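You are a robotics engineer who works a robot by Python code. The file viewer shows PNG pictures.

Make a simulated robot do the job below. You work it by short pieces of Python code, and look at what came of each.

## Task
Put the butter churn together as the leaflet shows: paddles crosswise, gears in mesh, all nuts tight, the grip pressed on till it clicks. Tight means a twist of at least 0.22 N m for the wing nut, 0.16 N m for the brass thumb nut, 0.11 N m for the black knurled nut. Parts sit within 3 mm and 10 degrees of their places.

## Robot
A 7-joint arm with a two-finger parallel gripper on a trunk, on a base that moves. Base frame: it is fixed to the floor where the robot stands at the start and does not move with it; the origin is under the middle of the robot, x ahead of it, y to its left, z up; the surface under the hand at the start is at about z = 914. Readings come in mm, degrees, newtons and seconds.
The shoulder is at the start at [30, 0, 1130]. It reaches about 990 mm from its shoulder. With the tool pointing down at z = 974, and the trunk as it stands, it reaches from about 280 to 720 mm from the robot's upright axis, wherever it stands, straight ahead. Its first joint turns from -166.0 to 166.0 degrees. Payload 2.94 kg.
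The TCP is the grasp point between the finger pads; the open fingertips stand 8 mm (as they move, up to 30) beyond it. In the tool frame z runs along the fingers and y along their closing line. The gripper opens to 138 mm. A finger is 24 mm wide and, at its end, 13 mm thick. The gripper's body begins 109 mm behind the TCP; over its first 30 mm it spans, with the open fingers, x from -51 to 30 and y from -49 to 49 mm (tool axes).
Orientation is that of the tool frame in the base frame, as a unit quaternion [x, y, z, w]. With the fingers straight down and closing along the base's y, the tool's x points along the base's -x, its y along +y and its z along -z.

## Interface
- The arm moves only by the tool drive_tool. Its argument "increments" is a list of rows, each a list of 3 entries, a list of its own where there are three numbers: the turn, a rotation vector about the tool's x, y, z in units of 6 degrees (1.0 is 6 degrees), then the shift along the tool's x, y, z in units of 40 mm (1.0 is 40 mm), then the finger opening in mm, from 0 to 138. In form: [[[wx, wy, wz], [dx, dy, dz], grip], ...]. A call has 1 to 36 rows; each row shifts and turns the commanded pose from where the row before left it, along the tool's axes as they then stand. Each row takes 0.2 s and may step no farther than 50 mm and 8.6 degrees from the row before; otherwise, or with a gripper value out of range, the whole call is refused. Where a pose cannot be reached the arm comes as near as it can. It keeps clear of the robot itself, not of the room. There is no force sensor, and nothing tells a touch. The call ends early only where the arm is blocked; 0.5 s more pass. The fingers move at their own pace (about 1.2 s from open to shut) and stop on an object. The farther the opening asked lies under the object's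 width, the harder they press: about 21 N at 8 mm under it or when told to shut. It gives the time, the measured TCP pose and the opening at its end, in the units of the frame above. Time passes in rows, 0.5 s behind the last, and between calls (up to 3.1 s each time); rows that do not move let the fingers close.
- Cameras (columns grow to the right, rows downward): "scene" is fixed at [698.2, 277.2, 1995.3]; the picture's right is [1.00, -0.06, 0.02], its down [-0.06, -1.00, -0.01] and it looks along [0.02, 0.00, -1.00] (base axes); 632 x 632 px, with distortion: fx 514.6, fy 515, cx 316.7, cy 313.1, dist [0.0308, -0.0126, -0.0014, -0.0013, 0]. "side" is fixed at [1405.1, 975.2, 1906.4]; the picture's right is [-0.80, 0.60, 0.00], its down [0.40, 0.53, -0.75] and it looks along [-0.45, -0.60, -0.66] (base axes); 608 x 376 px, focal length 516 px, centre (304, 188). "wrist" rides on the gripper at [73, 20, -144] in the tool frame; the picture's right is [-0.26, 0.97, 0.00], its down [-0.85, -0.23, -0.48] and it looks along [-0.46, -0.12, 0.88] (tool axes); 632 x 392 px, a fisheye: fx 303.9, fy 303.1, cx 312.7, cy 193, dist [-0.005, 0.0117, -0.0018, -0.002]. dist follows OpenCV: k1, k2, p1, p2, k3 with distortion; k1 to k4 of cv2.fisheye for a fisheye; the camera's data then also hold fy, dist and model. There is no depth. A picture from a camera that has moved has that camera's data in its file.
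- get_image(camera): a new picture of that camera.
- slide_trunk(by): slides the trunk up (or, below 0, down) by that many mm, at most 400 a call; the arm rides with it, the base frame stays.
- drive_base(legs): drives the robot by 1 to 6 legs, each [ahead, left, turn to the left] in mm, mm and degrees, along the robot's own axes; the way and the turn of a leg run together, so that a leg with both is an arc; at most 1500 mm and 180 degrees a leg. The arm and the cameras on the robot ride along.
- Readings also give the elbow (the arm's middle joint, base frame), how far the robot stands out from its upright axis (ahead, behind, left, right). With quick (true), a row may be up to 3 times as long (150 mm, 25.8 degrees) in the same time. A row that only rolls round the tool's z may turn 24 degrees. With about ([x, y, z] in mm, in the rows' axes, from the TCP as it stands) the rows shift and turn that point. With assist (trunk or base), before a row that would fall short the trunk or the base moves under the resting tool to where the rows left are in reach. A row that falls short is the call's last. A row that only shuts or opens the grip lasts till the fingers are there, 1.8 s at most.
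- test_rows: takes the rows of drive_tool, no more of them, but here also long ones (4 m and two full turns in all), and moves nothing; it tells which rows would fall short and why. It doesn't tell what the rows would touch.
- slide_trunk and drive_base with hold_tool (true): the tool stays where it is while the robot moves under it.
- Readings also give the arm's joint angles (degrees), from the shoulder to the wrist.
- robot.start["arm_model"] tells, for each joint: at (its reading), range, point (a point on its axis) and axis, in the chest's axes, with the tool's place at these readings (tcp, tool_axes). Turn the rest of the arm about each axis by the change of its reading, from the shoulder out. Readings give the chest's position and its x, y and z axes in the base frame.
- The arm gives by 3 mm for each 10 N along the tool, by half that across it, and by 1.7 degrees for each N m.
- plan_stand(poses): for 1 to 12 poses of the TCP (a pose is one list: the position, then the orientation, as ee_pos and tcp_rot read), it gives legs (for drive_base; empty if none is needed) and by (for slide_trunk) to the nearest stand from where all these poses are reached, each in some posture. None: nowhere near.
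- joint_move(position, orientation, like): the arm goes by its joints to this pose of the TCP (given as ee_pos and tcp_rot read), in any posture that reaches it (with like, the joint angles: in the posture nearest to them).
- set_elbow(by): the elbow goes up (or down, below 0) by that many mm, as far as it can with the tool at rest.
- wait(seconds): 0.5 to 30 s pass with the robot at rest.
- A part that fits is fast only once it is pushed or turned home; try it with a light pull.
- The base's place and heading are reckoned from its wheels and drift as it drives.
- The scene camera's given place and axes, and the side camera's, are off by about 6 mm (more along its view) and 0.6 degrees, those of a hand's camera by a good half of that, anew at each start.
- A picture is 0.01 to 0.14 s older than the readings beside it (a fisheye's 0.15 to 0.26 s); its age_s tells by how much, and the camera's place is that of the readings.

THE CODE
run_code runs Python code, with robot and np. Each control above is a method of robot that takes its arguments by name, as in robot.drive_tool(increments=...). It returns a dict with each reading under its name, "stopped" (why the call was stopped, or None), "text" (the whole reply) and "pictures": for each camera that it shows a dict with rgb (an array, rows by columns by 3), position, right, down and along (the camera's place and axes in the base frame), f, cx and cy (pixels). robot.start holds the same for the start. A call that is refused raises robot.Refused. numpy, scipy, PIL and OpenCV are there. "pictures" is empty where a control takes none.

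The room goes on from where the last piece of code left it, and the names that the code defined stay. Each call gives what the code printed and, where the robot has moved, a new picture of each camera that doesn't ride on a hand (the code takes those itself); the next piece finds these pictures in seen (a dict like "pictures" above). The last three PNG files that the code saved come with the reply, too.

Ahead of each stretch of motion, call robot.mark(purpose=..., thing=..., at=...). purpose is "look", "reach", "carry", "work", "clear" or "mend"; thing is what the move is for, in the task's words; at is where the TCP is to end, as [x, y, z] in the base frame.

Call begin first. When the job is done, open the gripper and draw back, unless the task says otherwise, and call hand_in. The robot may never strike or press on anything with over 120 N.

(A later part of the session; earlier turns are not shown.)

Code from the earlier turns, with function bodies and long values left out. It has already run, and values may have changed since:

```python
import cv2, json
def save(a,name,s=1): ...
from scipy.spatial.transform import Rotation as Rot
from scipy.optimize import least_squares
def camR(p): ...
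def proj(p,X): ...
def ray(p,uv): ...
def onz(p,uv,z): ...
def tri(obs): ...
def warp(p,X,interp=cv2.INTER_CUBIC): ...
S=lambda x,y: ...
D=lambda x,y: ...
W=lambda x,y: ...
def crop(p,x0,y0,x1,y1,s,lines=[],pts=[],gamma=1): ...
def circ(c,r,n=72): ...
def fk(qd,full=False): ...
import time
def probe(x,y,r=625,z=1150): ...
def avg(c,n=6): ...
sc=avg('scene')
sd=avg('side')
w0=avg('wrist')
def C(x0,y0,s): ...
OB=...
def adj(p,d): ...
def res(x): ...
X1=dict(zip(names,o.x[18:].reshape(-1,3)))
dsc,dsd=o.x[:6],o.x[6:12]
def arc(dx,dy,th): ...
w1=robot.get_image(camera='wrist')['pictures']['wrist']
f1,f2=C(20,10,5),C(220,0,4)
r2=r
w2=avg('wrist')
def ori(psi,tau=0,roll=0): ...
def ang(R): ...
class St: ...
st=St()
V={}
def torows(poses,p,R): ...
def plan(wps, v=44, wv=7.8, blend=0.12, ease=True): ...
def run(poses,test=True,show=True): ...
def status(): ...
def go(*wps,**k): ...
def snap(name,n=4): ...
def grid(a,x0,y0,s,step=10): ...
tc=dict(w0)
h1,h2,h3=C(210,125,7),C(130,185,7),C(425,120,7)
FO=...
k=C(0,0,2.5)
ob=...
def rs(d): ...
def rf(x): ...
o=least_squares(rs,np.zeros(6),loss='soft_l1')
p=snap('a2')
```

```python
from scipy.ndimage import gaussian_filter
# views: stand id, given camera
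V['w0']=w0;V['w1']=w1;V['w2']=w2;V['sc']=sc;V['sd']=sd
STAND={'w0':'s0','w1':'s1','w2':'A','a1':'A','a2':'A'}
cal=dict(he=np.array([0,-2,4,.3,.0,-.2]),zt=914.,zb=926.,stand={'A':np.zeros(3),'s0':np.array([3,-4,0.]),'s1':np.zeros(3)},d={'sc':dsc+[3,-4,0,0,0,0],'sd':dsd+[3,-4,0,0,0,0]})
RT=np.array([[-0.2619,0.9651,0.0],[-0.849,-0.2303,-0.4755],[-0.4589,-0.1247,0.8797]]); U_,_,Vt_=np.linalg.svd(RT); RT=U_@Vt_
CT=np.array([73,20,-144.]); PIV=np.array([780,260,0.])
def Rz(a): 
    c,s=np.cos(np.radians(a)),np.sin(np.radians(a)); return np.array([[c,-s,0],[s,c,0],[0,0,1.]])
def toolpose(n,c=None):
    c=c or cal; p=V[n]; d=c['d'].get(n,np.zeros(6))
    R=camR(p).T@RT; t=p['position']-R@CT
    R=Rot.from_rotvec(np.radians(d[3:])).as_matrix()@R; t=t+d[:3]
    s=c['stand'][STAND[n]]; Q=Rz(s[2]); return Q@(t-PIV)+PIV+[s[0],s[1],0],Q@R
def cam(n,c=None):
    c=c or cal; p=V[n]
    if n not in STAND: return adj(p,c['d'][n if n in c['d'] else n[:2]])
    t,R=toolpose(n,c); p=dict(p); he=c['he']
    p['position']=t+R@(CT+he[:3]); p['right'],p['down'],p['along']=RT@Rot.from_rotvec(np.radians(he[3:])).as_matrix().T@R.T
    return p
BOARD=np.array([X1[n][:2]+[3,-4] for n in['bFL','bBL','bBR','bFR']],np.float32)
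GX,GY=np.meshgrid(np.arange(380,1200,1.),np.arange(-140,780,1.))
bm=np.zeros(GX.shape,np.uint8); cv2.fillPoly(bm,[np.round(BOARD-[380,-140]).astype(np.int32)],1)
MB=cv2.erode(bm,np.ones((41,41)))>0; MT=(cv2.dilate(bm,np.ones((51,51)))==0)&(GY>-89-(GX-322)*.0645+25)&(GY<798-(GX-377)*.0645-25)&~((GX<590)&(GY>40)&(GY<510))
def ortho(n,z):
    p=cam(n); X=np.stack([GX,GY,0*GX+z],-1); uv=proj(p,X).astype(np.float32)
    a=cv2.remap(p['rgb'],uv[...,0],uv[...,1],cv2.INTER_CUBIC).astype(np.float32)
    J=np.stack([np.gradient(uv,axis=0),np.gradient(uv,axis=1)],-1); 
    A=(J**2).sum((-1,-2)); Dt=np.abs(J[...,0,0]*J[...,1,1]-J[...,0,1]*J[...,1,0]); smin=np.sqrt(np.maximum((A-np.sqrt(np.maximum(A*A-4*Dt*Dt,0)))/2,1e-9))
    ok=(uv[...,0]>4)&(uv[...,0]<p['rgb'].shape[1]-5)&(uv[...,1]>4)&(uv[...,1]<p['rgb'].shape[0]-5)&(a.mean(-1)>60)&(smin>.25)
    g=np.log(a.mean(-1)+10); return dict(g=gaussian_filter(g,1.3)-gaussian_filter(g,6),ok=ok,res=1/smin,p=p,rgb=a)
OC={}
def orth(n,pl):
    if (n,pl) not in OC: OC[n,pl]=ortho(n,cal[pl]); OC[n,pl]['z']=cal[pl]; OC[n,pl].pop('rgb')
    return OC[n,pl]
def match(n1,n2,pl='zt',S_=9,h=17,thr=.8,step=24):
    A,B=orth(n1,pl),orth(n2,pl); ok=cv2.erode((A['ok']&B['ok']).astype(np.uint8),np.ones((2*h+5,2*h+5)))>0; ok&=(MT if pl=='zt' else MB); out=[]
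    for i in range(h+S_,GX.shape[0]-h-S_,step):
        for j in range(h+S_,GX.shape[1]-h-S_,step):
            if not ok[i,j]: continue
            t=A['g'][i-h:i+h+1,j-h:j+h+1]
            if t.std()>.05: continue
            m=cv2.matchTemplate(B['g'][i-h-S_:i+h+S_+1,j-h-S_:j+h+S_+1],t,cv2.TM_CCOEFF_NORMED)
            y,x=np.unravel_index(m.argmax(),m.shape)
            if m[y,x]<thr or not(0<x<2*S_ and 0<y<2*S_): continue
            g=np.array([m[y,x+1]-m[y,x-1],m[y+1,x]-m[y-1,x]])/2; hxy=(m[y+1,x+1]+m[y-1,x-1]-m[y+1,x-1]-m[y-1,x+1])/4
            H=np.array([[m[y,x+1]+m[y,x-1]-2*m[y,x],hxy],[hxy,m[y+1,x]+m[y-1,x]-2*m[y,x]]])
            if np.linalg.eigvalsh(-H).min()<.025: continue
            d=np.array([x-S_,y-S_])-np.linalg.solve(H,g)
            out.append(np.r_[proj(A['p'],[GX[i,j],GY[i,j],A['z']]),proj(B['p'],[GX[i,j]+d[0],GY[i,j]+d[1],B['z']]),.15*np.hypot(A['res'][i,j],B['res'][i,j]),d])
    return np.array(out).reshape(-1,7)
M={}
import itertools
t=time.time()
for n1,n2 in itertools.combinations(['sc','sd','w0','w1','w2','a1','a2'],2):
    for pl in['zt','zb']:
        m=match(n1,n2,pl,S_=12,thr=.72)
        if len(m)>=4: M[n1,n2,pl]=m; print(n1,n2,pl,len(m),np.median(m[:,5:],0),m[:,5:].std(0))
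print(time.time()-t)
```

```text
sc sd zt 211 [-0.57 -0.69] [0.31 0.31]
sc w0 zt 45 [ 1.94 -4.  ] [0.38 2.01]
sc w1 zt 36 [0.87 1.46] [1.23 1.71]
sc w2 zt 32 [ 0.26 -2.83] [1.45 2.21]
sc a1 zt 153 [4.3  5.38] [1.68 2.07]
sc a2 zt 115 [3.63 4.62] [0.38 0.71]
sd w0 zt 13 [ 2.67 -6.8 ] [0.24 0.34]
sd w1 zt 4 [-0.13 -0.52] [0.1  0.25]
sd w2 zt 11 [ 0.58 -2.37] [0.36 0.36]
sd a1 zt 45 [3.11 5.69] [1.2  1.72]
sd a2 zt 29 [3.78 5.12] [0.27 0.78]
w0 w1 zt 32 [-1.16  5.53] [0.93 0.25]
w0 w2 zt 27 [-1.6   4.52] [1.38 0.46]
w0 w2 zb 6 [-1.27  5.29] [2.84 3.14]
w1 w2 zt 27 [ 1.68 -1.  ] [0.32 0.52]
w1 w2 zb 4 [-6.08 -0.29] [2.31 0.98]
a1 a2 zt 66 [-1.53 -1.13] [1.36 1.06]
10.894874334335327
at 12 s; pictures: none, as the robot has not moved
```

```python
import copy
from scipy.sparse import lil_matrix
PO={'sc':OB['sc'],'sd':OB['sd'],'w0':OB['w0'],'w1':dict(bFR=f1(500,103),bBR=f1(109,374),bush=f1(203,529),orange=f1(241,633),shaft=f1(167,817),lTR=f1(387,438),plR=f1(571,1121),lBL=f2(298,880),tFL=f2(438,1194),lTL=W(424,617)),
'a1':{n:ob[n] for n in ob if n!='padB'},'a2':dict(bush=k(553,333),orange=C(255,130,9)(170,225),padA=k(885,241),red=k(1255,96),crank=k(1294,235),padB=k(1401,240),bBR=k(338,328),bBL=k(1366,732),lidC=k(1502,456),brass1=k(1382,642),brass2=k(1344,689),shaft=C(255,130,9)(672,912))}
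PO['a1'].update(padA=h1(526,142),orange=h1(77,294),red=h1(1357,66),crank=h1(1428,345))
def BA(views,free_he=True,sp=.7,sr=.12,verbose=True,fixed=()):
    views=[v for v in views if v not in fixed]; allv=set(views)|set(fixed)
    stands=sorted({STAND[v] for v in views if v in STAND}-{'A'}-{STAND[v] for v in fixed if v in STAND})
    Ms={k_:m for k_,m in M.items() if k_[0] in allv and k_[1] in allv and (k_[0] in views or k_[1] in views)}
    pn={}
    for v in allv:
        for n in PO.get(v,{}): pn.setdefault(n,[]).append(v)
    pn={n:vs for n,vs in pn.items() if len(vs)>1 and any(v in views for v in vs)}
    def unpack(x):
        c=dict(cal); c['d']=dict(cal['d']); c['stand']=dict(cal['stand']); i=0
        if free_he: c['he']=x[:6]; c['zt']=x[6]; c['zb']=x[7]; i=8
        for s in stands: c['stand'][s]=x[i:i+3]; i+=3
        for v in views: c['d'][v]=x[i:i+6]; i+=6
        return c
    x0=np.concatenate(([cal['he'],[cal['zt'],cal['zb']]] if free_he else [])+[cal['stand'][s] for s in stands]+[cal['d'].get(v,np.zeros(6)) for v in views])
    def res(x,det=False):
        c=unpack(x); cs={v:cam(v,c) for v in allv}; r=[]
        if free_he:
            r+=[c['he'][:3]/2.5,c['he'][3:]/.3,[(c['zt']-914)/2,(c['zb']-c['zt']-12)/1]]
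        for v in views:
            d=c['d'][v]; r+=[d[:3]/sp,d[3:]/sr] if v in STAND else [d[:3]/8,d[3:]/.8]
        for (n1,n2,pl),m in Ms.items():
            e=(onz(cs[n1],m[:,:2],c[pl])-onz(cs[n2],m[:,2:4],c[pl]))[:,:2]
            if det: print(n1,n2,pl,len(m),'mean',e.mean(0),'mad',np.median(np.abs(e),0))
            e=e/m[:,4:5]*min(1,np.sqrt(40/len(m))); r.append((e/np.sqrt(np.sqrt(1+e**2/2))).ravel())
        if pn:
            RY={v:dict(zip(PO[v],ray(cs[v],np.array(list(PO[v].values()))))) for v in allv if PO.get(v)}
            for n,vs in pn.items():
                d=np.array([RY[v][n] for v in vs]); o_=np.array([cs[v]['position'] for v in vs]); f=np.array([cs[v]['f'] for v in vs])
                Mx=np.eye(3)-d[:,:,None]*d[:,None,:]; X=np.linalg.solve(Mx.sum(0),np.einsum('nij,nj->i',Mx,o_))
                w=f/np.linalg.norm(X-o_,axis=1); Mw=Mx*(w**2)[:,None,None]; X=np.linalg.solve(Mw.sum(0),np.einsum('nij,nj->i',Mw,o_))
                e=np.einsum('nij,nj->ni',Mx,X-o_)*w[:,None]/.4; r.append((e/np.sqrt(np.sqrt(1+e**2/2))).ravel())
                if det: XW[n]=X
        return np.concatenate([np.ravel(a) for a in r])
    o=least_squares(res,x0,x_scale=1.0,method='lm')
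    cal.update(unpack(o.x)); sd_=np.sqrt(np.diag(np.linalg.inv(o.jac.T@o.jac)))
    if verbose:
        res(o.x,True); print('cost',o.cost,len(o.fun))
    if free_he: print('he',cal['he'],'+-',sd_[:6],'zt,zb',cal['zt'],cal['zb'],sd_[6:8])
    for s in stands: print(s,cal['stand'][s])
    for v in views: print(v,cal['d'][v])
XW={}
t=time.time(); BA(['sc','sd','w0','w1','w2','a1','a2']); print(time.time()-t)
for n in XW: print(n,XW[n])
```

```text
sc sd zt 211 mean [-0.03 -0.02] mad [0.06 0.07]
sc w0 zt 45 mean [-0.01  0.02] mad [0.07 0.07]
sc w1 zt 36 mean [ 0.03 -0.07] mad [0.11 0.11]
sc w2 zt 32 mean [-0.06 -0.02] mad [0.12 0.14]
sc a1 zt 153 mean [-0.01  0.01] mad [0.06 0.09]
sc a2 zt 115 mean [-0.    0.02] mad [0.06 0.08]
sd w0 zt 13 mean [-0.03  0.15] mad [0.14 0.13]
sd w1 zt 4 mean [-0.16 -0.11] mad [0.13 0.21]
sd w2 zt 11 mean [-0.05 -0.02] mad [0.08 0.16]
sd a1 zt 45 mean [0.01 0.04] mad [0.1  0.08]
sd a2 zt 29 mean [-0.01  0.01] mad [0.05 0.12]
w0 w1 zt 32 mean [0.02 0.04] mad [0.11 0.06]
w0 w2 zt 27 mean [0.01 0.  ] mad [0.23 0.2 ]
w0 w2 zb 6 mean [0.04 0.21] mad [1.54 2.21]
w1 w2 zt 27 mean [0.01 0.12] mad [0.09 0.09]
w1 w2 zb 4 mean [ 5.18 -0.73] mad [5.84 0.9 ]
a1 a2 zt 66 mean [0.02 0.02] mad [0.05 0.07]
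cost 159.60653802443946 2146
he [-0.56 -1.43  2.64  0.37  0.12 -0.2 ] +- [1.46 1.56 1.6  0.06 0.06 0.17] zt,zb 915.9925799651722 928.7684009464646 [1.59 1.87]
s0 [4.14 2.17 0.29]
s1 [4.91 0.52 0.07]
sc [ 4.22 -6.64  1.28  0.53 -0.55  0.6 ]
sd [-5.67 -4.59 -6.37  0.17  0.1   0.47]
w0 [-0.   -0.    0.35  0.03 -0.17  0.  ]
w1 [-0.    0.    0.5  -0.01  0.13 -0.  ]
w2 [ 0.31  0.21 -0.1   0.08 -0.21  0.03]
a1 [-0.52  0.03 -0.08 -0.03  0.13 -0.15]
a2 [ 0.22 -0.16 -0.88 -0.17  0.08  0.15]
18.66728138923645
bFL [629.42 645.24 925.4 ]
bBL [935.38 627.3  927.26]
lidL [711.59 611.55 935.82]
lidC [706.9  531.78 936.46]
lidR [701.95 452.25 935.65]
tall [ 737.69  509.36 1003.32]
short [740.67 548.96 961.75]
postL [678.57 564.3  975.04]
postR [675.08 501.17 976.56]
wing2 [814.97 612.01 938.82]
wing1 [712.56 411.96 938.99]
brass1 [855.7  534.04 939.7 ]
brass2 [898.5  534.24 939.19]
plL [824.73 452.04 942.36]
plR [821.2  388.23 941.42]
plBig [884.48 397.63 941.57]
pFL [811.74 470.87 939.66]
pBL [918.26 464.7  939.91]
pFR [806.02 371.06 940.18]
pBR [913.16 365.55 938.05]
crank [686.91 287.33 937.59]
padB [656.43 340.27 948.59]
studL [ 796.77  344.27 1051.13]
grip [859.94 595.5  964.42]
red [655.39 214.72 975.75]
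yellow [646.91 111.51 937.28]
blue [643.15  42.42 952.26]
padA [771.87 115.81 947.39]
orange [858.82  63.94 941.52]
bush [855.92   3.93 937.14]
shaft [ 862.44  123.46 1041.38]
studR [ 787.9   185.88 1051.03]
bFR [585.94 -88.26 925.17]
bBR [ 893.57 -106.39  924.13]
tFL [379.03 790.74 911.97]
tFR [331.26 -91.95 914.16]
lTL [ 526.65  475.99 1179.98]
lTR [ 504.92   59.17 1179.06]
lBL [376.85 484.78 922.84]
at 12 s; pictures: none, as the robot has not moved
```

```python
for k_ in [k_ for k_ in M if k_[2]=='zb']: M.pop(k_)
for n in ['a1','a2']:
    t_,R_=toolpose(n); print(n,t_-V[n]['cmd'][0],np.degrees(Rot.from_matrix(R_@V[n]['cmd'][1].T).as_rotvec()))
def elev(n,xy,z0,z1,hw,s=8,gamma=1,az=None,lines=[]):
    p=cam(n) if isinstance(n,str) else n; d=np.array(xy[:2],float)-p['position'][:2]; d/=np.linalg.norm(d)
    if az is not None: d=np.array([np.cos(np.radians(az)),np.sin(np.radians(az))])
    rt=np.array([d[1],-d[0],0])
    u,z=np.meshgrid(np.arange(-hw,hw,1/s),np.arange(z1,z0,-1/s)); X=np.array([xy[0],xy[1],0])+u[...,None]*rt+z[...,None]*[0,0,1]
    a=warp(p,X)
    if gamma!=1: a=(255*(a/255.)**gamma).astype(np.uint8)
    for L in lines:
        col=(255,0,255)
        if isinstance(L,tuple): L,col=L
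        L=np.asarray(L,float); dd=L-p['position']; nn=np.r_[d,0]; t=((np.r_[xy[0],xy[1],0]-p['position'])@nn)/(dd@nn); Y=p['position']+dd*t[:,None]
        uv=np.stack([((Y-np.r_[xy[0],xy[1],0])@rt+hw)*s,(z1-Y[:,2])*s],-1); cv2.polylines(a,[np.round(uv*16).astype(np.int32)],False,col,1,cv2.LINE_AA,4)
    for zz in range(int(np.ceil(z0/5))*5,int(z1)+1,5):
        Y=int((z1-zz)*s); cv2.line(a,(0,Y),(8 if zz%10 else 14,Y),(0,255,255),1)
        if zz%10==0: cv2.putText(a,str(zz),(15,Y+4),0,.4,(0,255,255),1)
    for uu in range(-int(hw//5)*5,int(hw)+1,5):
        Xp=int((uu+hw)*s); cv2.line(a,(Xp,0),(Xp,8 if uu else 20),(0,255,255),1); cv2.line(a,(Xp,a.shape[0]-(8 if uu else 20)),(Xp,a.shape[0]),(0,255,255),1)
    cv2.putText(a,'%s az%.0f'%(n if isinstance(n,str) else '',np.degrees(np.arctan2(d[1],d[0]))),(50,35),0,.45,(255,255,0),1)
    return a
def top(n,c,hw,s=8,gamma=1,lines=[],hh=None):
    p=cam(n) if isinstance(n,str) else n; hh=hh or hw; c=np.array(c,float)
    u,v=np.meshgrid(np.arange(-hw,hw,1/s),np.arange(hh,-hh,-1/s)); a=warp(p,c+np.stack([u,v,0*u],-1))
    if gamma!=1: a=(255*(a/255.)**gamma).astype(np.uint8)
    for L in lines:
        col=(255,0,255)
        if isinstance(L,tuple): L,col=L
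        L=np.asarray(L,float); dd=L-p['position']; Y=p['position']+dd*((c[2]-p['position'][2])/dd[:,2])[:,None]-c
        uv=np.stack([(Y[:,0]+hw)*s,(hh-Y[:,1])*s],-1); cv2.polylines(a,[np.round(uv*16).astype(np.int32)],False,col,1,cv2.LINE_AA,4)
    for uu in range(-int(hw//5)*5,int(hw)+1,5):
        Xp=int((uu+hw)*s); cv2.line(a,(Xp,0),(Xp,6 if uu else 16),(0,255,255),1); cv2.line(a,(Xp,a.shape[0]-(6 if uu else 16)),(Xp,a.shape[0]),(0,255,255),1)
    for uu in range(-int(hh//5)*5,int(hh)+1,5):
        Xp=int((hh-uu)*s); cv2.line(a,(0,Xp),(6 if uu else 16,Xp),(0,255,255),1); cv2.line(a,(a.shape[1]-(6 if uu else 16),Xp),(a.shape[1],Xp),(0,255,255),1)
    cv2.putText(a,n if isinstance(n,str) else '',(20,30),0,.45,(255,255,0),1)
    return a
save(np.hstack([elev(n,XW['shaft'],905,1060,20,7) for n in['a2','w0','w1','w2','sd']]),'w.png')
save(np.hstack([top('a2',[862.4,123.5,z],15,14) for z in[1042,1026,1008]]),'w2.png')
```

```text
a1 [ 0.91 -0.18  0.07] [-0.23  0.12 -0.1 ]
a2 [-0.07 -1.12  0.55] [0.03 0.05 0.07]
at 12 s; pictures: w.png, w2.png
```

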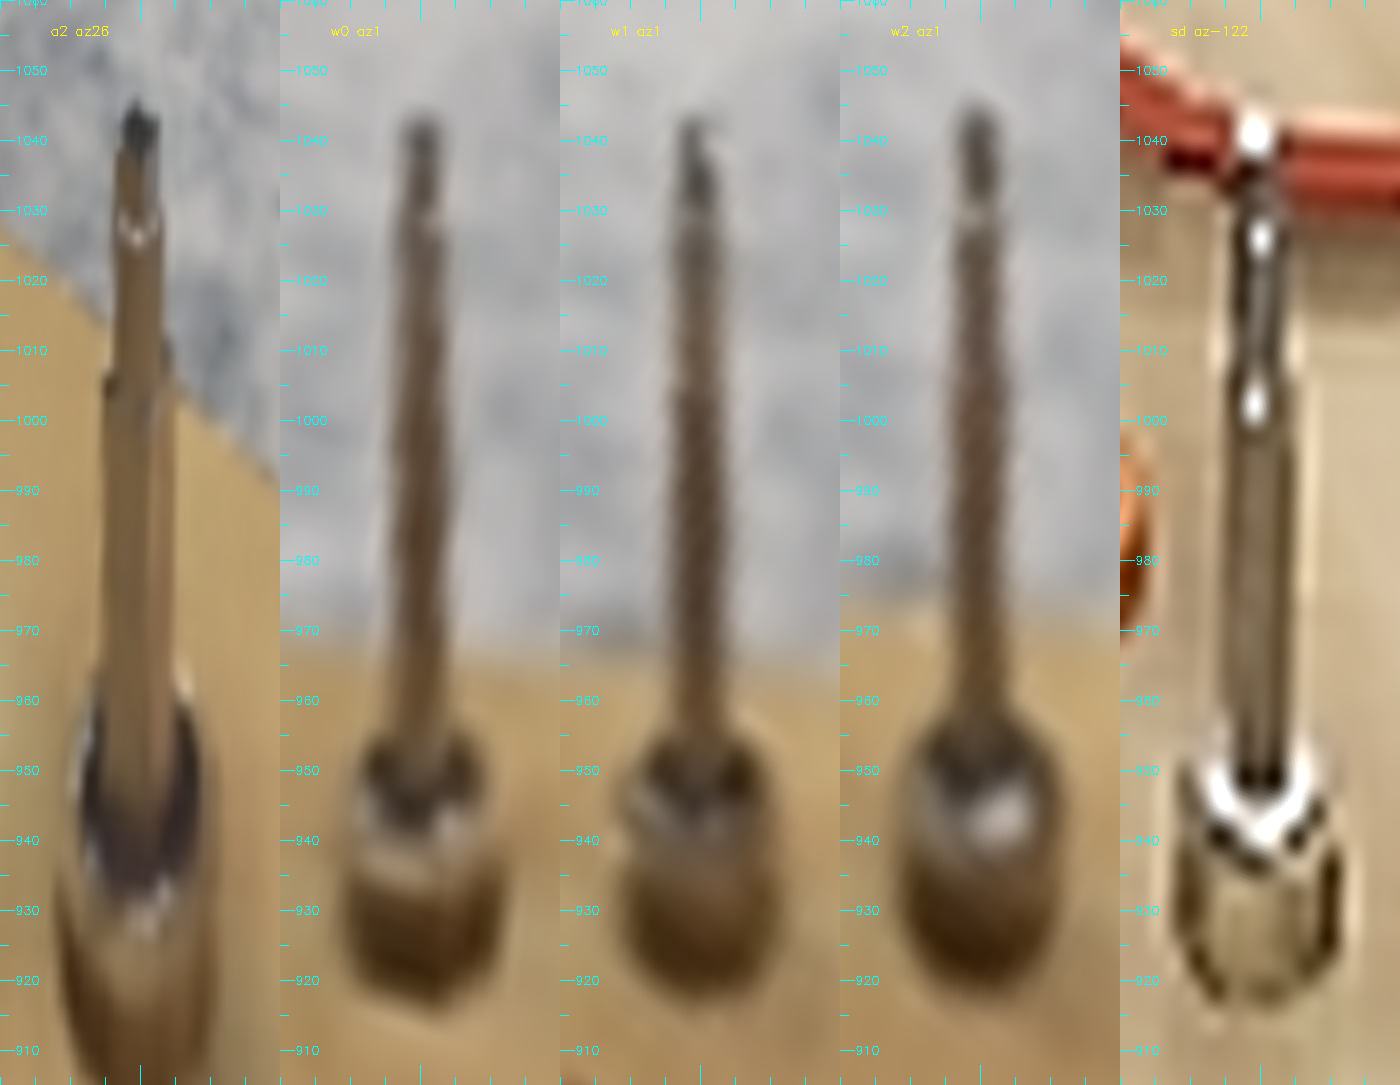

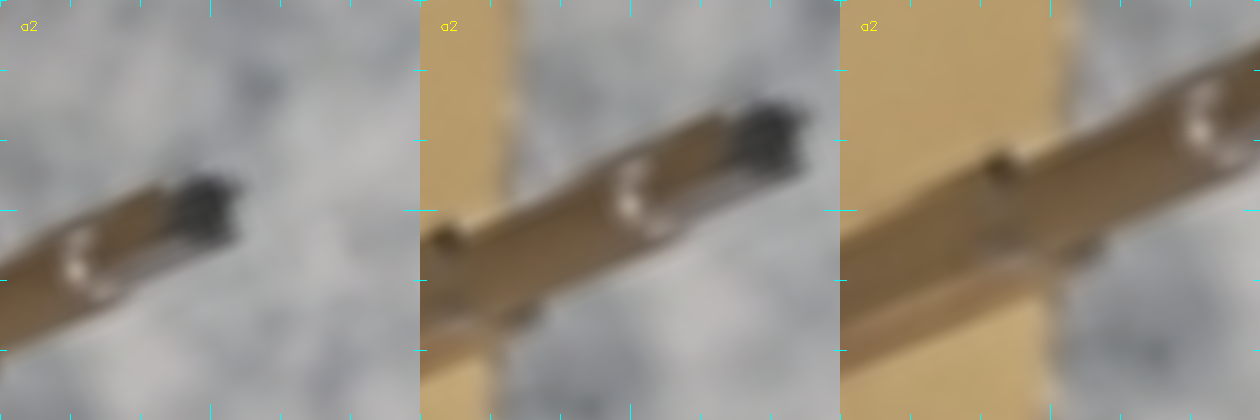

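```python
robot.mark(purpose='reach',thing='shaft',at=[862.4,123.3,1012])
go(([855,120,1088],ori(-3.5),26),([862.4,123.3,1075],None,26),([862.4,123.3,1040],None,26,25))
p=snap('a3'); STAND['a3']='A'
def addview(n,refs,stand=None,solve=True):
    if stand: STAND[n]=stand
    for it in range(1):
        for r_ in refs:
            m=match(r_,n,'zt',S_=10,thr=.75)
            if len(m)>=4: M[r_,n,'zt']=m
    print(n,{r_:len(M.get((r_,n,'zt'),[])) for r_ in refs})
    if solve: BA([n],free_he=False,fixed=refs,verbose=False)
    OC.pop((n,'zt'),None)
    t_,R_=toolpose(n); print(' true-cmd',t_-V[n]['cmd'][0],np.degrees(Rot.from_matrix(R_@V[n]['cmd'][1].T).as_rotvec()))
OC.clear()
addview('a3',['sc','a1','a2'])
save(p['rgb'],'w.png',2.5); save(crop(p,255,110,385,270,7,lines=[np.array([[862.4,123.3,926],[862.4,123.3,1042]])]),'w2.png')
```

```text
t 14.1 cmd [ 862.4  123.3 1040. ] [-3.5 -0.   0. ] | meas-cmd [ 0.  -0.4 -1.2] [-0.11  0.   -0.17] gap 25.6 q [24.6, 52.0, -46.6, 79.2, 39.0, 65.5, 14.2] up 3.0
a3 cam in cmd tool [  73.5    19.05 -142.7 ]
a3 {'sc': 125, 'a1': 88, 'a2': 49}
a3 [ 0.95  0.35  1.95 -0.03 -0.08 -0.11]
 true-cmd [ 0.34 -0.69  0.65] [-0.03 -0.08 -0.21]
at 14 s; pictures: scene, side, w.png, w2.png
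```

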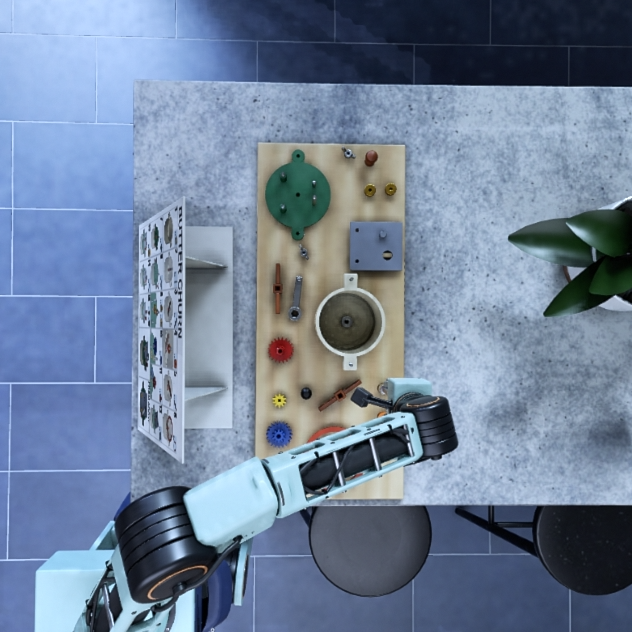

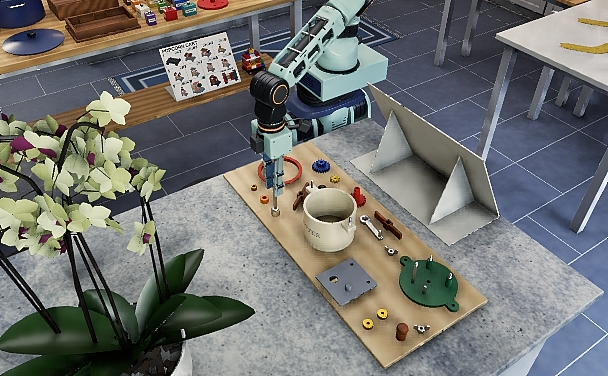

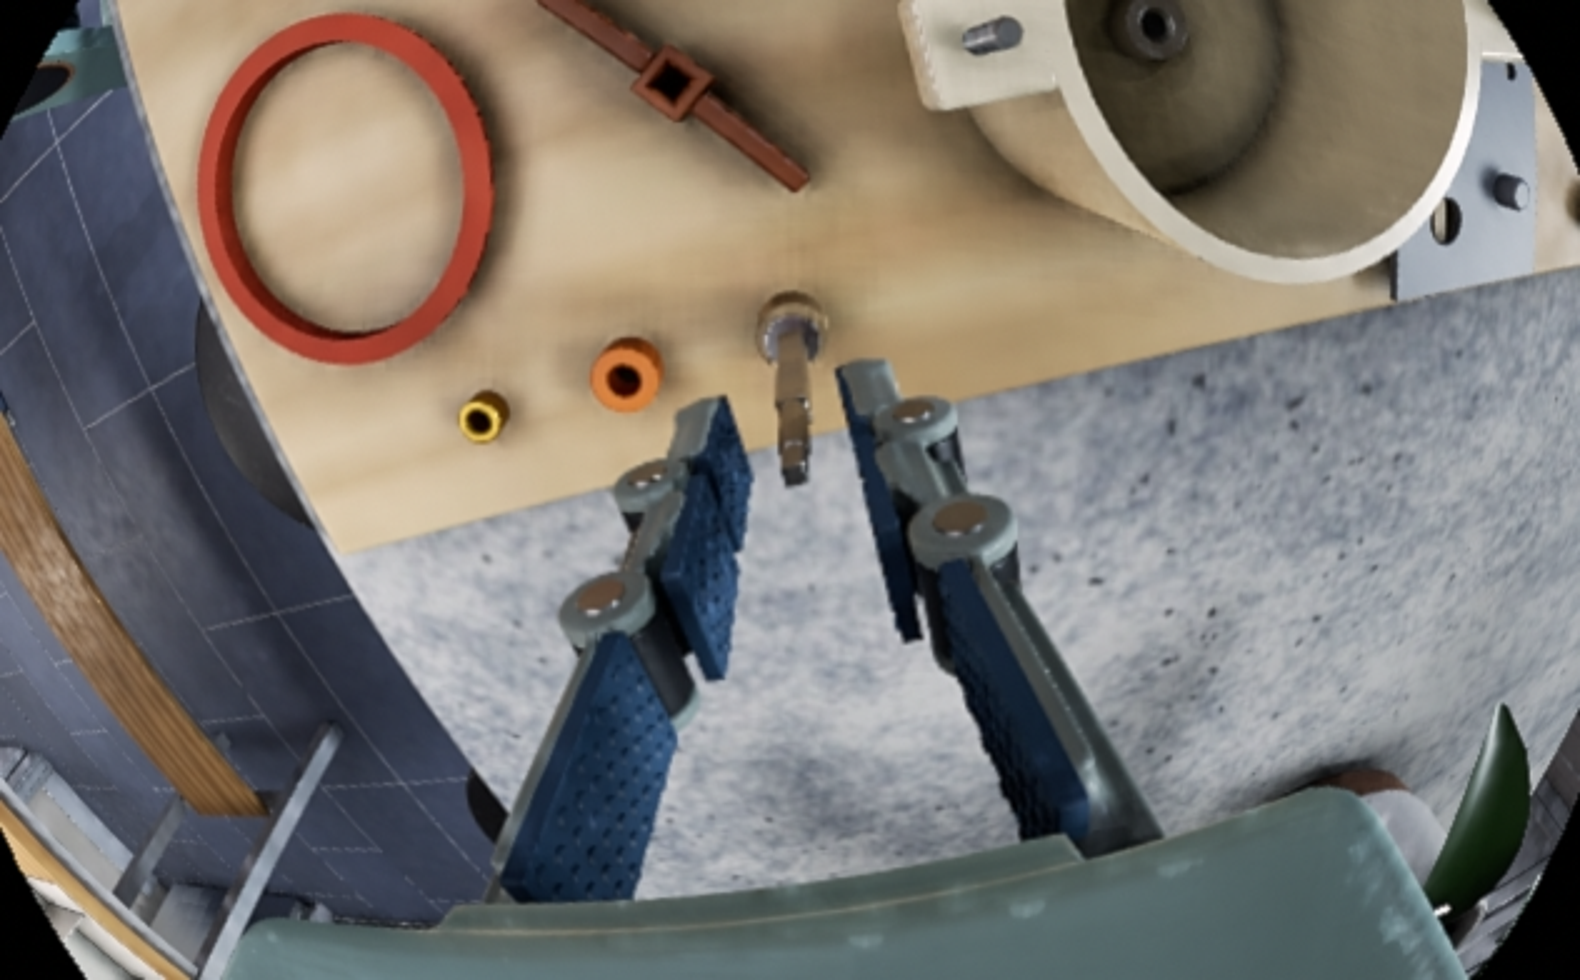

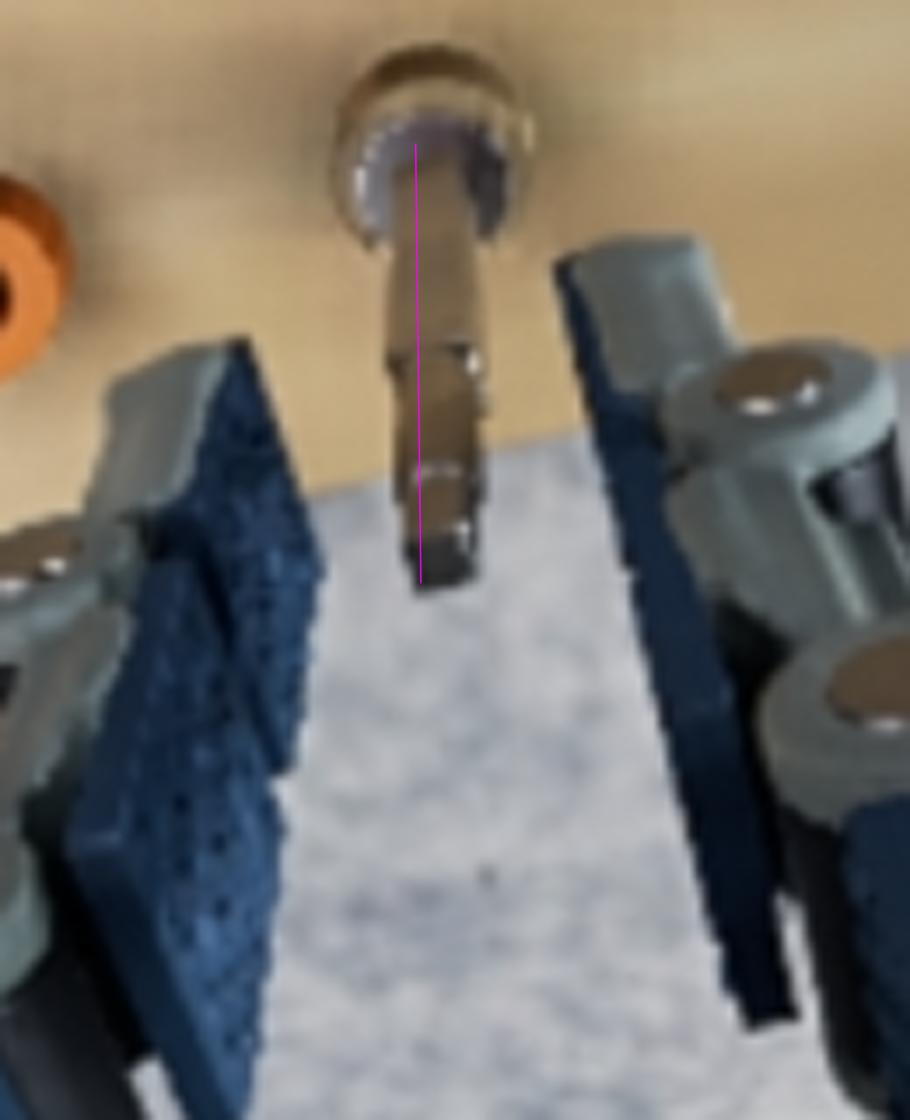

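```python
h4=C(255,110,7)
FO+= [(25.6,12,-1,h4(248,337)),(25.6,-12,-1,h4(326,568)),(25.6,12,1,h4(553,260))]
PO['a3']=dict(shaft=h4(445,566),orange=k(624,381),bush=k(482,423),padA=k(671,83),studR=k(1006,31),bBR=k(344,555))
EP={'a1':'A1','a2':'A1','a3':'A1'}; st.ep='A1'; st.stand='A'
cal['fing']=np.array([8,29.6,30,11.6,.5])
def tcam(c=None):
    c=c or cal; p=dict(w0); p['position']=CT+c['he'][:3]; p['right'],p['down'],p['along']=RT@Rot.from_rotvec(np.radians(c['he'][3:])).as_matrix().T; return p
def BA(views,free_he=True,verbose=True,fixed=(),fix_ep=False):
    views=[v for v in views if v not in fixed]; allv=set(views)|set(fixed)
    stands=sorted({STAND[v] for v in views if v in STAND}-{'A'}-{STAND[v] for v in fixed if v in STAND})
    eps=[] if fix_ep else sorted({EP[v] for v in views if v in EP}-{EP[v] for v in fixed if v in EP})
    Ms={k_:m for k_,m in M.items() if k_[0] in allv and k_[1] in allv and (k_[0] in views or k_[1] in views)}
    pn={}
    for v in allv:
        for n in PO.get(v,{}): pn.setdefault(n,[]).append(v)
    pn={n:vs for n,vs in pn.items() if len(vs)>1 and any(v in views for v in vs)}
    def unpack(x):
        c=dict(cal); c['d']=dict(cal['d']); c['stand']=dict(cal['stand']); c['ep']={}; i=0
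        if free_he: c['he']=x[:6]; c['zt']=x[6]; c['fing']=x[7:12]; i=12
        for s in stands: c['stand'][s]=x[i:i+3]; i+=3
        for s in eps: c['ep'][s]=x[i:i+6]; i+=6
        for v in views: c['d'][v]=x[i:i+6]; i+=6
        return c
    def epx(e,p,R):
        Q=Rot.from_rotvec(np.radians(e[3:])).as_matrix(); o=np.array([780,200,1100.]); return Q@(p-o)+o+e[:3],Q@R
    x0=np.concatenate(([cal['he'],[cal['zt']],cal['fing']] if free_he else [])+[cal['stand'][s] for s in stands]+[np.zeros(6) for s in eps]+[cal['d'].get(v,np.zeros(6)) for v in views])
    rob=lambda e:(e/np.sqrt(np.sqrt(1+e**2/2))).ravel()
    def res(x,det=False):
        c=unpack(x); cs={v:cam(v,c) for v in allv}; r=[]
        if free_he:
            f=c['fing']; r+=[c['he'][:3]/2.5,c['he'][3:]/.3,[(c['zt']-914)/2,(f[0]-8)/.5,(f[2]-30)/.7,(f[3]-12)/.5,f[4]/.7]]; p=tcam(c)
            e=np.array([proj(p,[np.sign(xx)*f[3],s*(g/2+f[4]),f[0] if g>100 else f[1] if g>40 else f[2]])-uv for g,xx,s,uv in FO]); r.append(e/.35)
            if det: print('fing',f,e.ravel())
        for s in eps: r+=[c['ep'][s][:3]/30,c['ep'][s][3:5]/.15,c['ep'][s][5:]/2]
        for v in views:
            d=c['d'][v]; r+=[d[:3]/.9,d[3:]/.13] if v in STAND else [d[:3]/8,d[3:]/.8]
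            if v in EP:
                t_,R_=toolpose(v,c); p_,Q_=epx(c['ep'].get(EP[v],np.zeros(6)),*V[v]['cmd'])
                r+=[rob((t_-p_)/.35),rob(np.degrees(Rot.from_matrix(R_@Q_.T).as_rotvec())/.08)]
        for (n1,n2,pl),m in Ms.items():
            e=(onz(cs[n1],m[:,:2],c[pl])-onz(cs[n2],m[:,2:4],c[pl]))[:,:2]
            if det and np.median(np.abs(e))>.2: print(n1,n2,pl,len(m),'mean',e.mean(0),'mad',np.median(np.abs(e),0))
            r.append(rob(e/m[:,4:5]*1.5)*min(1,np.sqrt(40/len(m))))
        if pn:
            RY={v:dict(zip(PO[v],ray(cs[v],np.array(list(PO[v].values()))))) for v in allv if PO.get(v)}
            for n,vs in pn.items():
                d=np.array([RY[v][n] for v in vs]); o_=np.array([cs[v]['position'] for v in vs]); f=np.array([cs[v]['f'] for v in vs])
                Mx=np.eye(3)-d[:,:,None]*d[:,None,:]; X=np.linalg.solve(Mx.sum(0),np.einsum('nij,nj->i',Mx,o_))
                w=f/np.linalg.norm(X-o_,axis=1); Mw=Mx*(w**2)[:,None,None]; X=np.linalg.solve(Mw.sum(0),np.einsum('nij,nj->i',Mw,o_))
                r.append(rob(np.einsum('nij,nj->ni',Mx,X-o_)*w[:,None]/.5))
                if det: XW[n]=X
        return np.concatenate([np.ravel(a) for a in r])
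    o=least_squares(res,x0,x_scale=1.0,method='lm',xtol=1e-5,ftol=1e-5)
    sd_=np.sqrt(np.diag(np.linalg.inv(o.jac.T@o.jac)))
    if verbose: res(o.x,True); print('cost',o.cost,len(o.fun))
    cal.update(unpack(o.x))
    for s in eps:
        e=cal['ep'][s]; print('epoch',s,e)
        for v in EP:
            if EP[v]==s: V[v]['cmd']=epx(e,*V[v]['cmd'])
        if st.ep==s: st.p,st.R=epx(e,st.p,st.R)
    if free_he: print('he',cal['he'],'+-',sd_[:6],'zt',cal['zt'],sd_[6])
    for s in stands: print(s,cal['stand'][s])
    for v in views:
        if v in EP:
            t_,R_=toolpose(v); print(v,'true-cmd',t_-V[v]['cmd'][0],np.degrees(Rot.from_matrix(R_@V[v]['cmd'][1].T).as_rotvec()))
t=time.time(); BA(['sc','sd','w0','w1','w2','a1','a2','a3']); print(time.time()-t); OC.clear()
for n in ['shaft','orange','bush','padA','studR','bBR','bFR']: print(n,XW[n])
print(st.p,ang(st.R))
t_,R_=toolpose('a3'); print('shaft top in tool',R_.T@(XW['shaft']-t_))
def sq(c,a,th):
    return np.array(c,float)+(np.array([[1,1,0],[-1,1,0],[-1,-1,0],[1,-1,0],[1,1,0]])*a/2)@Rz(th).T
x,y=XW['shaft'][:2]
L=[sq([x,y,1007],8,-3.5),sq([x,y,948],8,-3.5),circ([x,y,948],9),sq([x,y,1040],5.4,-3.5),circ([x,y,1030],3.9),circ([x,y,926],11.5)]
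save(np.hstack([crop(cam('a3'),290,110,345,205,11,lines=L),crop(cam('a2'),300,150,355,245,11,lines=L)]),'w2.png')
```

```text
fing [ 7.98 29.63 29.64 11.65  0.54] [-0.15 -0.35 -0.26  0.06  0.18  0.13  0.02 -0.28  0.26  0.53 -0.09  0.29 -0.02 -0.32  0.24 -0.13 -0.24 -0.11 -0.13  0.17]
cost 167.0804082740231 2721
epoch A1 [ 0.23 -0.71 -0.27 -0.08  0.02 -0.09]
he [ 0.06 -1.9   3.9   0.31  0.11 -0.18] +- [0.25 0.19 0.56 0.05 0.05 0.07] zt 913.599197179647 0.870005636028462
s0 [2.77 2.04 0.31]
s1 [2.41 0.54 0.1 ]
a1 true-cmd [ 0.08  0.18 -0.27] [-0.16  0.08  0.02]
a2 true-cmd [-0.47 -0.36  0.06] [0.07 0.03 0.17]
a3 true-cmd [0.22 0.08 0.17] [-0.01 -0.06 -0.12]
7.964585781097412
shaft [ 862.26  123.14 1039.  ]
orange [858.49  63.31 939.2 ]
bush [855.84   3.15 934.59]
padA [771.48 115.23 944.79]
studR [ 787.88  185.24 1048.23]
bBR [ 893.27 -107.24  922.01]
bFR [584.86 -89.1  922.91]
[ 862.49  122.37 1039.82] [-3.59 -0.01 -0.09]
shaft top in tool [0.5  0.65 0.99]
at 14 s; pictures: w2.png
```

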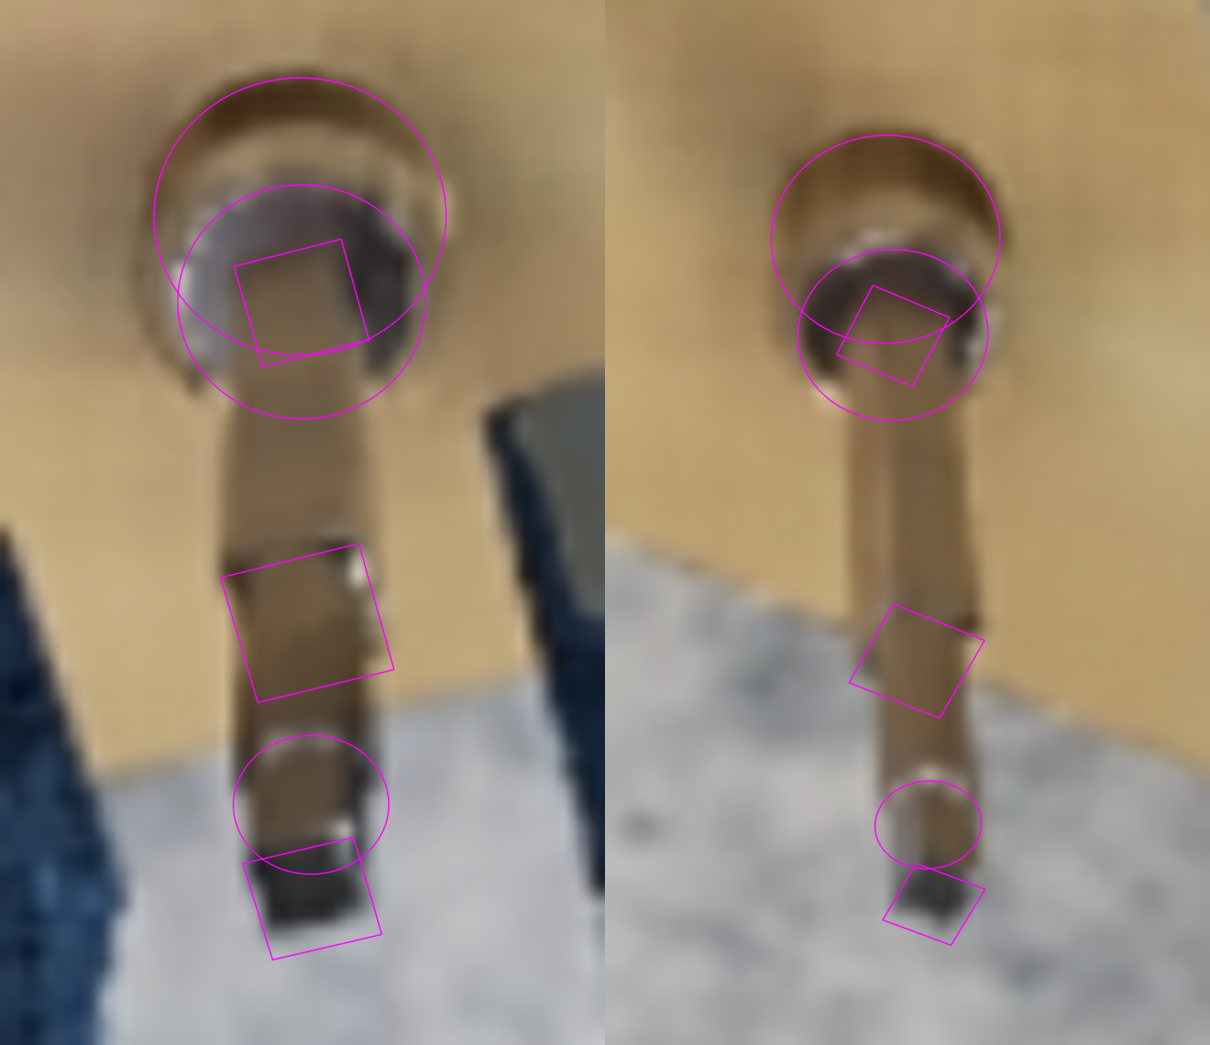

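```python
def grip(g,n=1):
    return run([(st.p.copy(),st.R.copy(),float(g))]*n,test=False)
go(([862.3,123.1,1010],ori(-3.5),26,20))
grip(0)
p=snap('a4')
robot.mark(purpose='carry',thing='shaft',at=[792,264,1015])
go(([862.3,123.1,1040],None,0,15),([862.3,123.1,1110],None,0),([845,150,1150],None,0))
p=snap('a5')
save(V['a4']['rgb'],'w.png',2); save(p['rgb'],'w2.png',2.5)
```

```text
t 14.9 cmd [ 862.3  123.1 1010. ] [-3.5 -0.   0. ] | meas-cmd [0.2 0.2 0.5] [ 0.    0.   -0.17] gap 25.6 q [25.3, 54.1, -45.0, 80.1, 40.2, 62.4, 13.4] up 3.0
t 15.7 cmd [ 862.3  123.1 1010. ] [-3.5 -0.   0. ] | meas-cmd [0.1 0.2 0.5] [ 0.    0.   -0.17] gap 7.9 q [25.3, 54.1, -45.0, 80.1, 40.2, 62.4, 13.4] up 3.0
a4 cam in cmd tool [  72.98   18.78 -144.6 ]
t 17.4 cmd [ 845.  150. 1150.] [-3.5 -0.   0. ] | meas-cmd [-1.4  0.6  0.1] [-0.11  0.   -0.17] gap 7.9 q [21.2, 45.7, -50.3, 71.1, 34.2, 78.1, 21.2] up 3.0
a5 cam in cmd tool [  72.3    19.02 -144.2 ]
at 17 s; pictures: scene, side, w.png, w2.png
```

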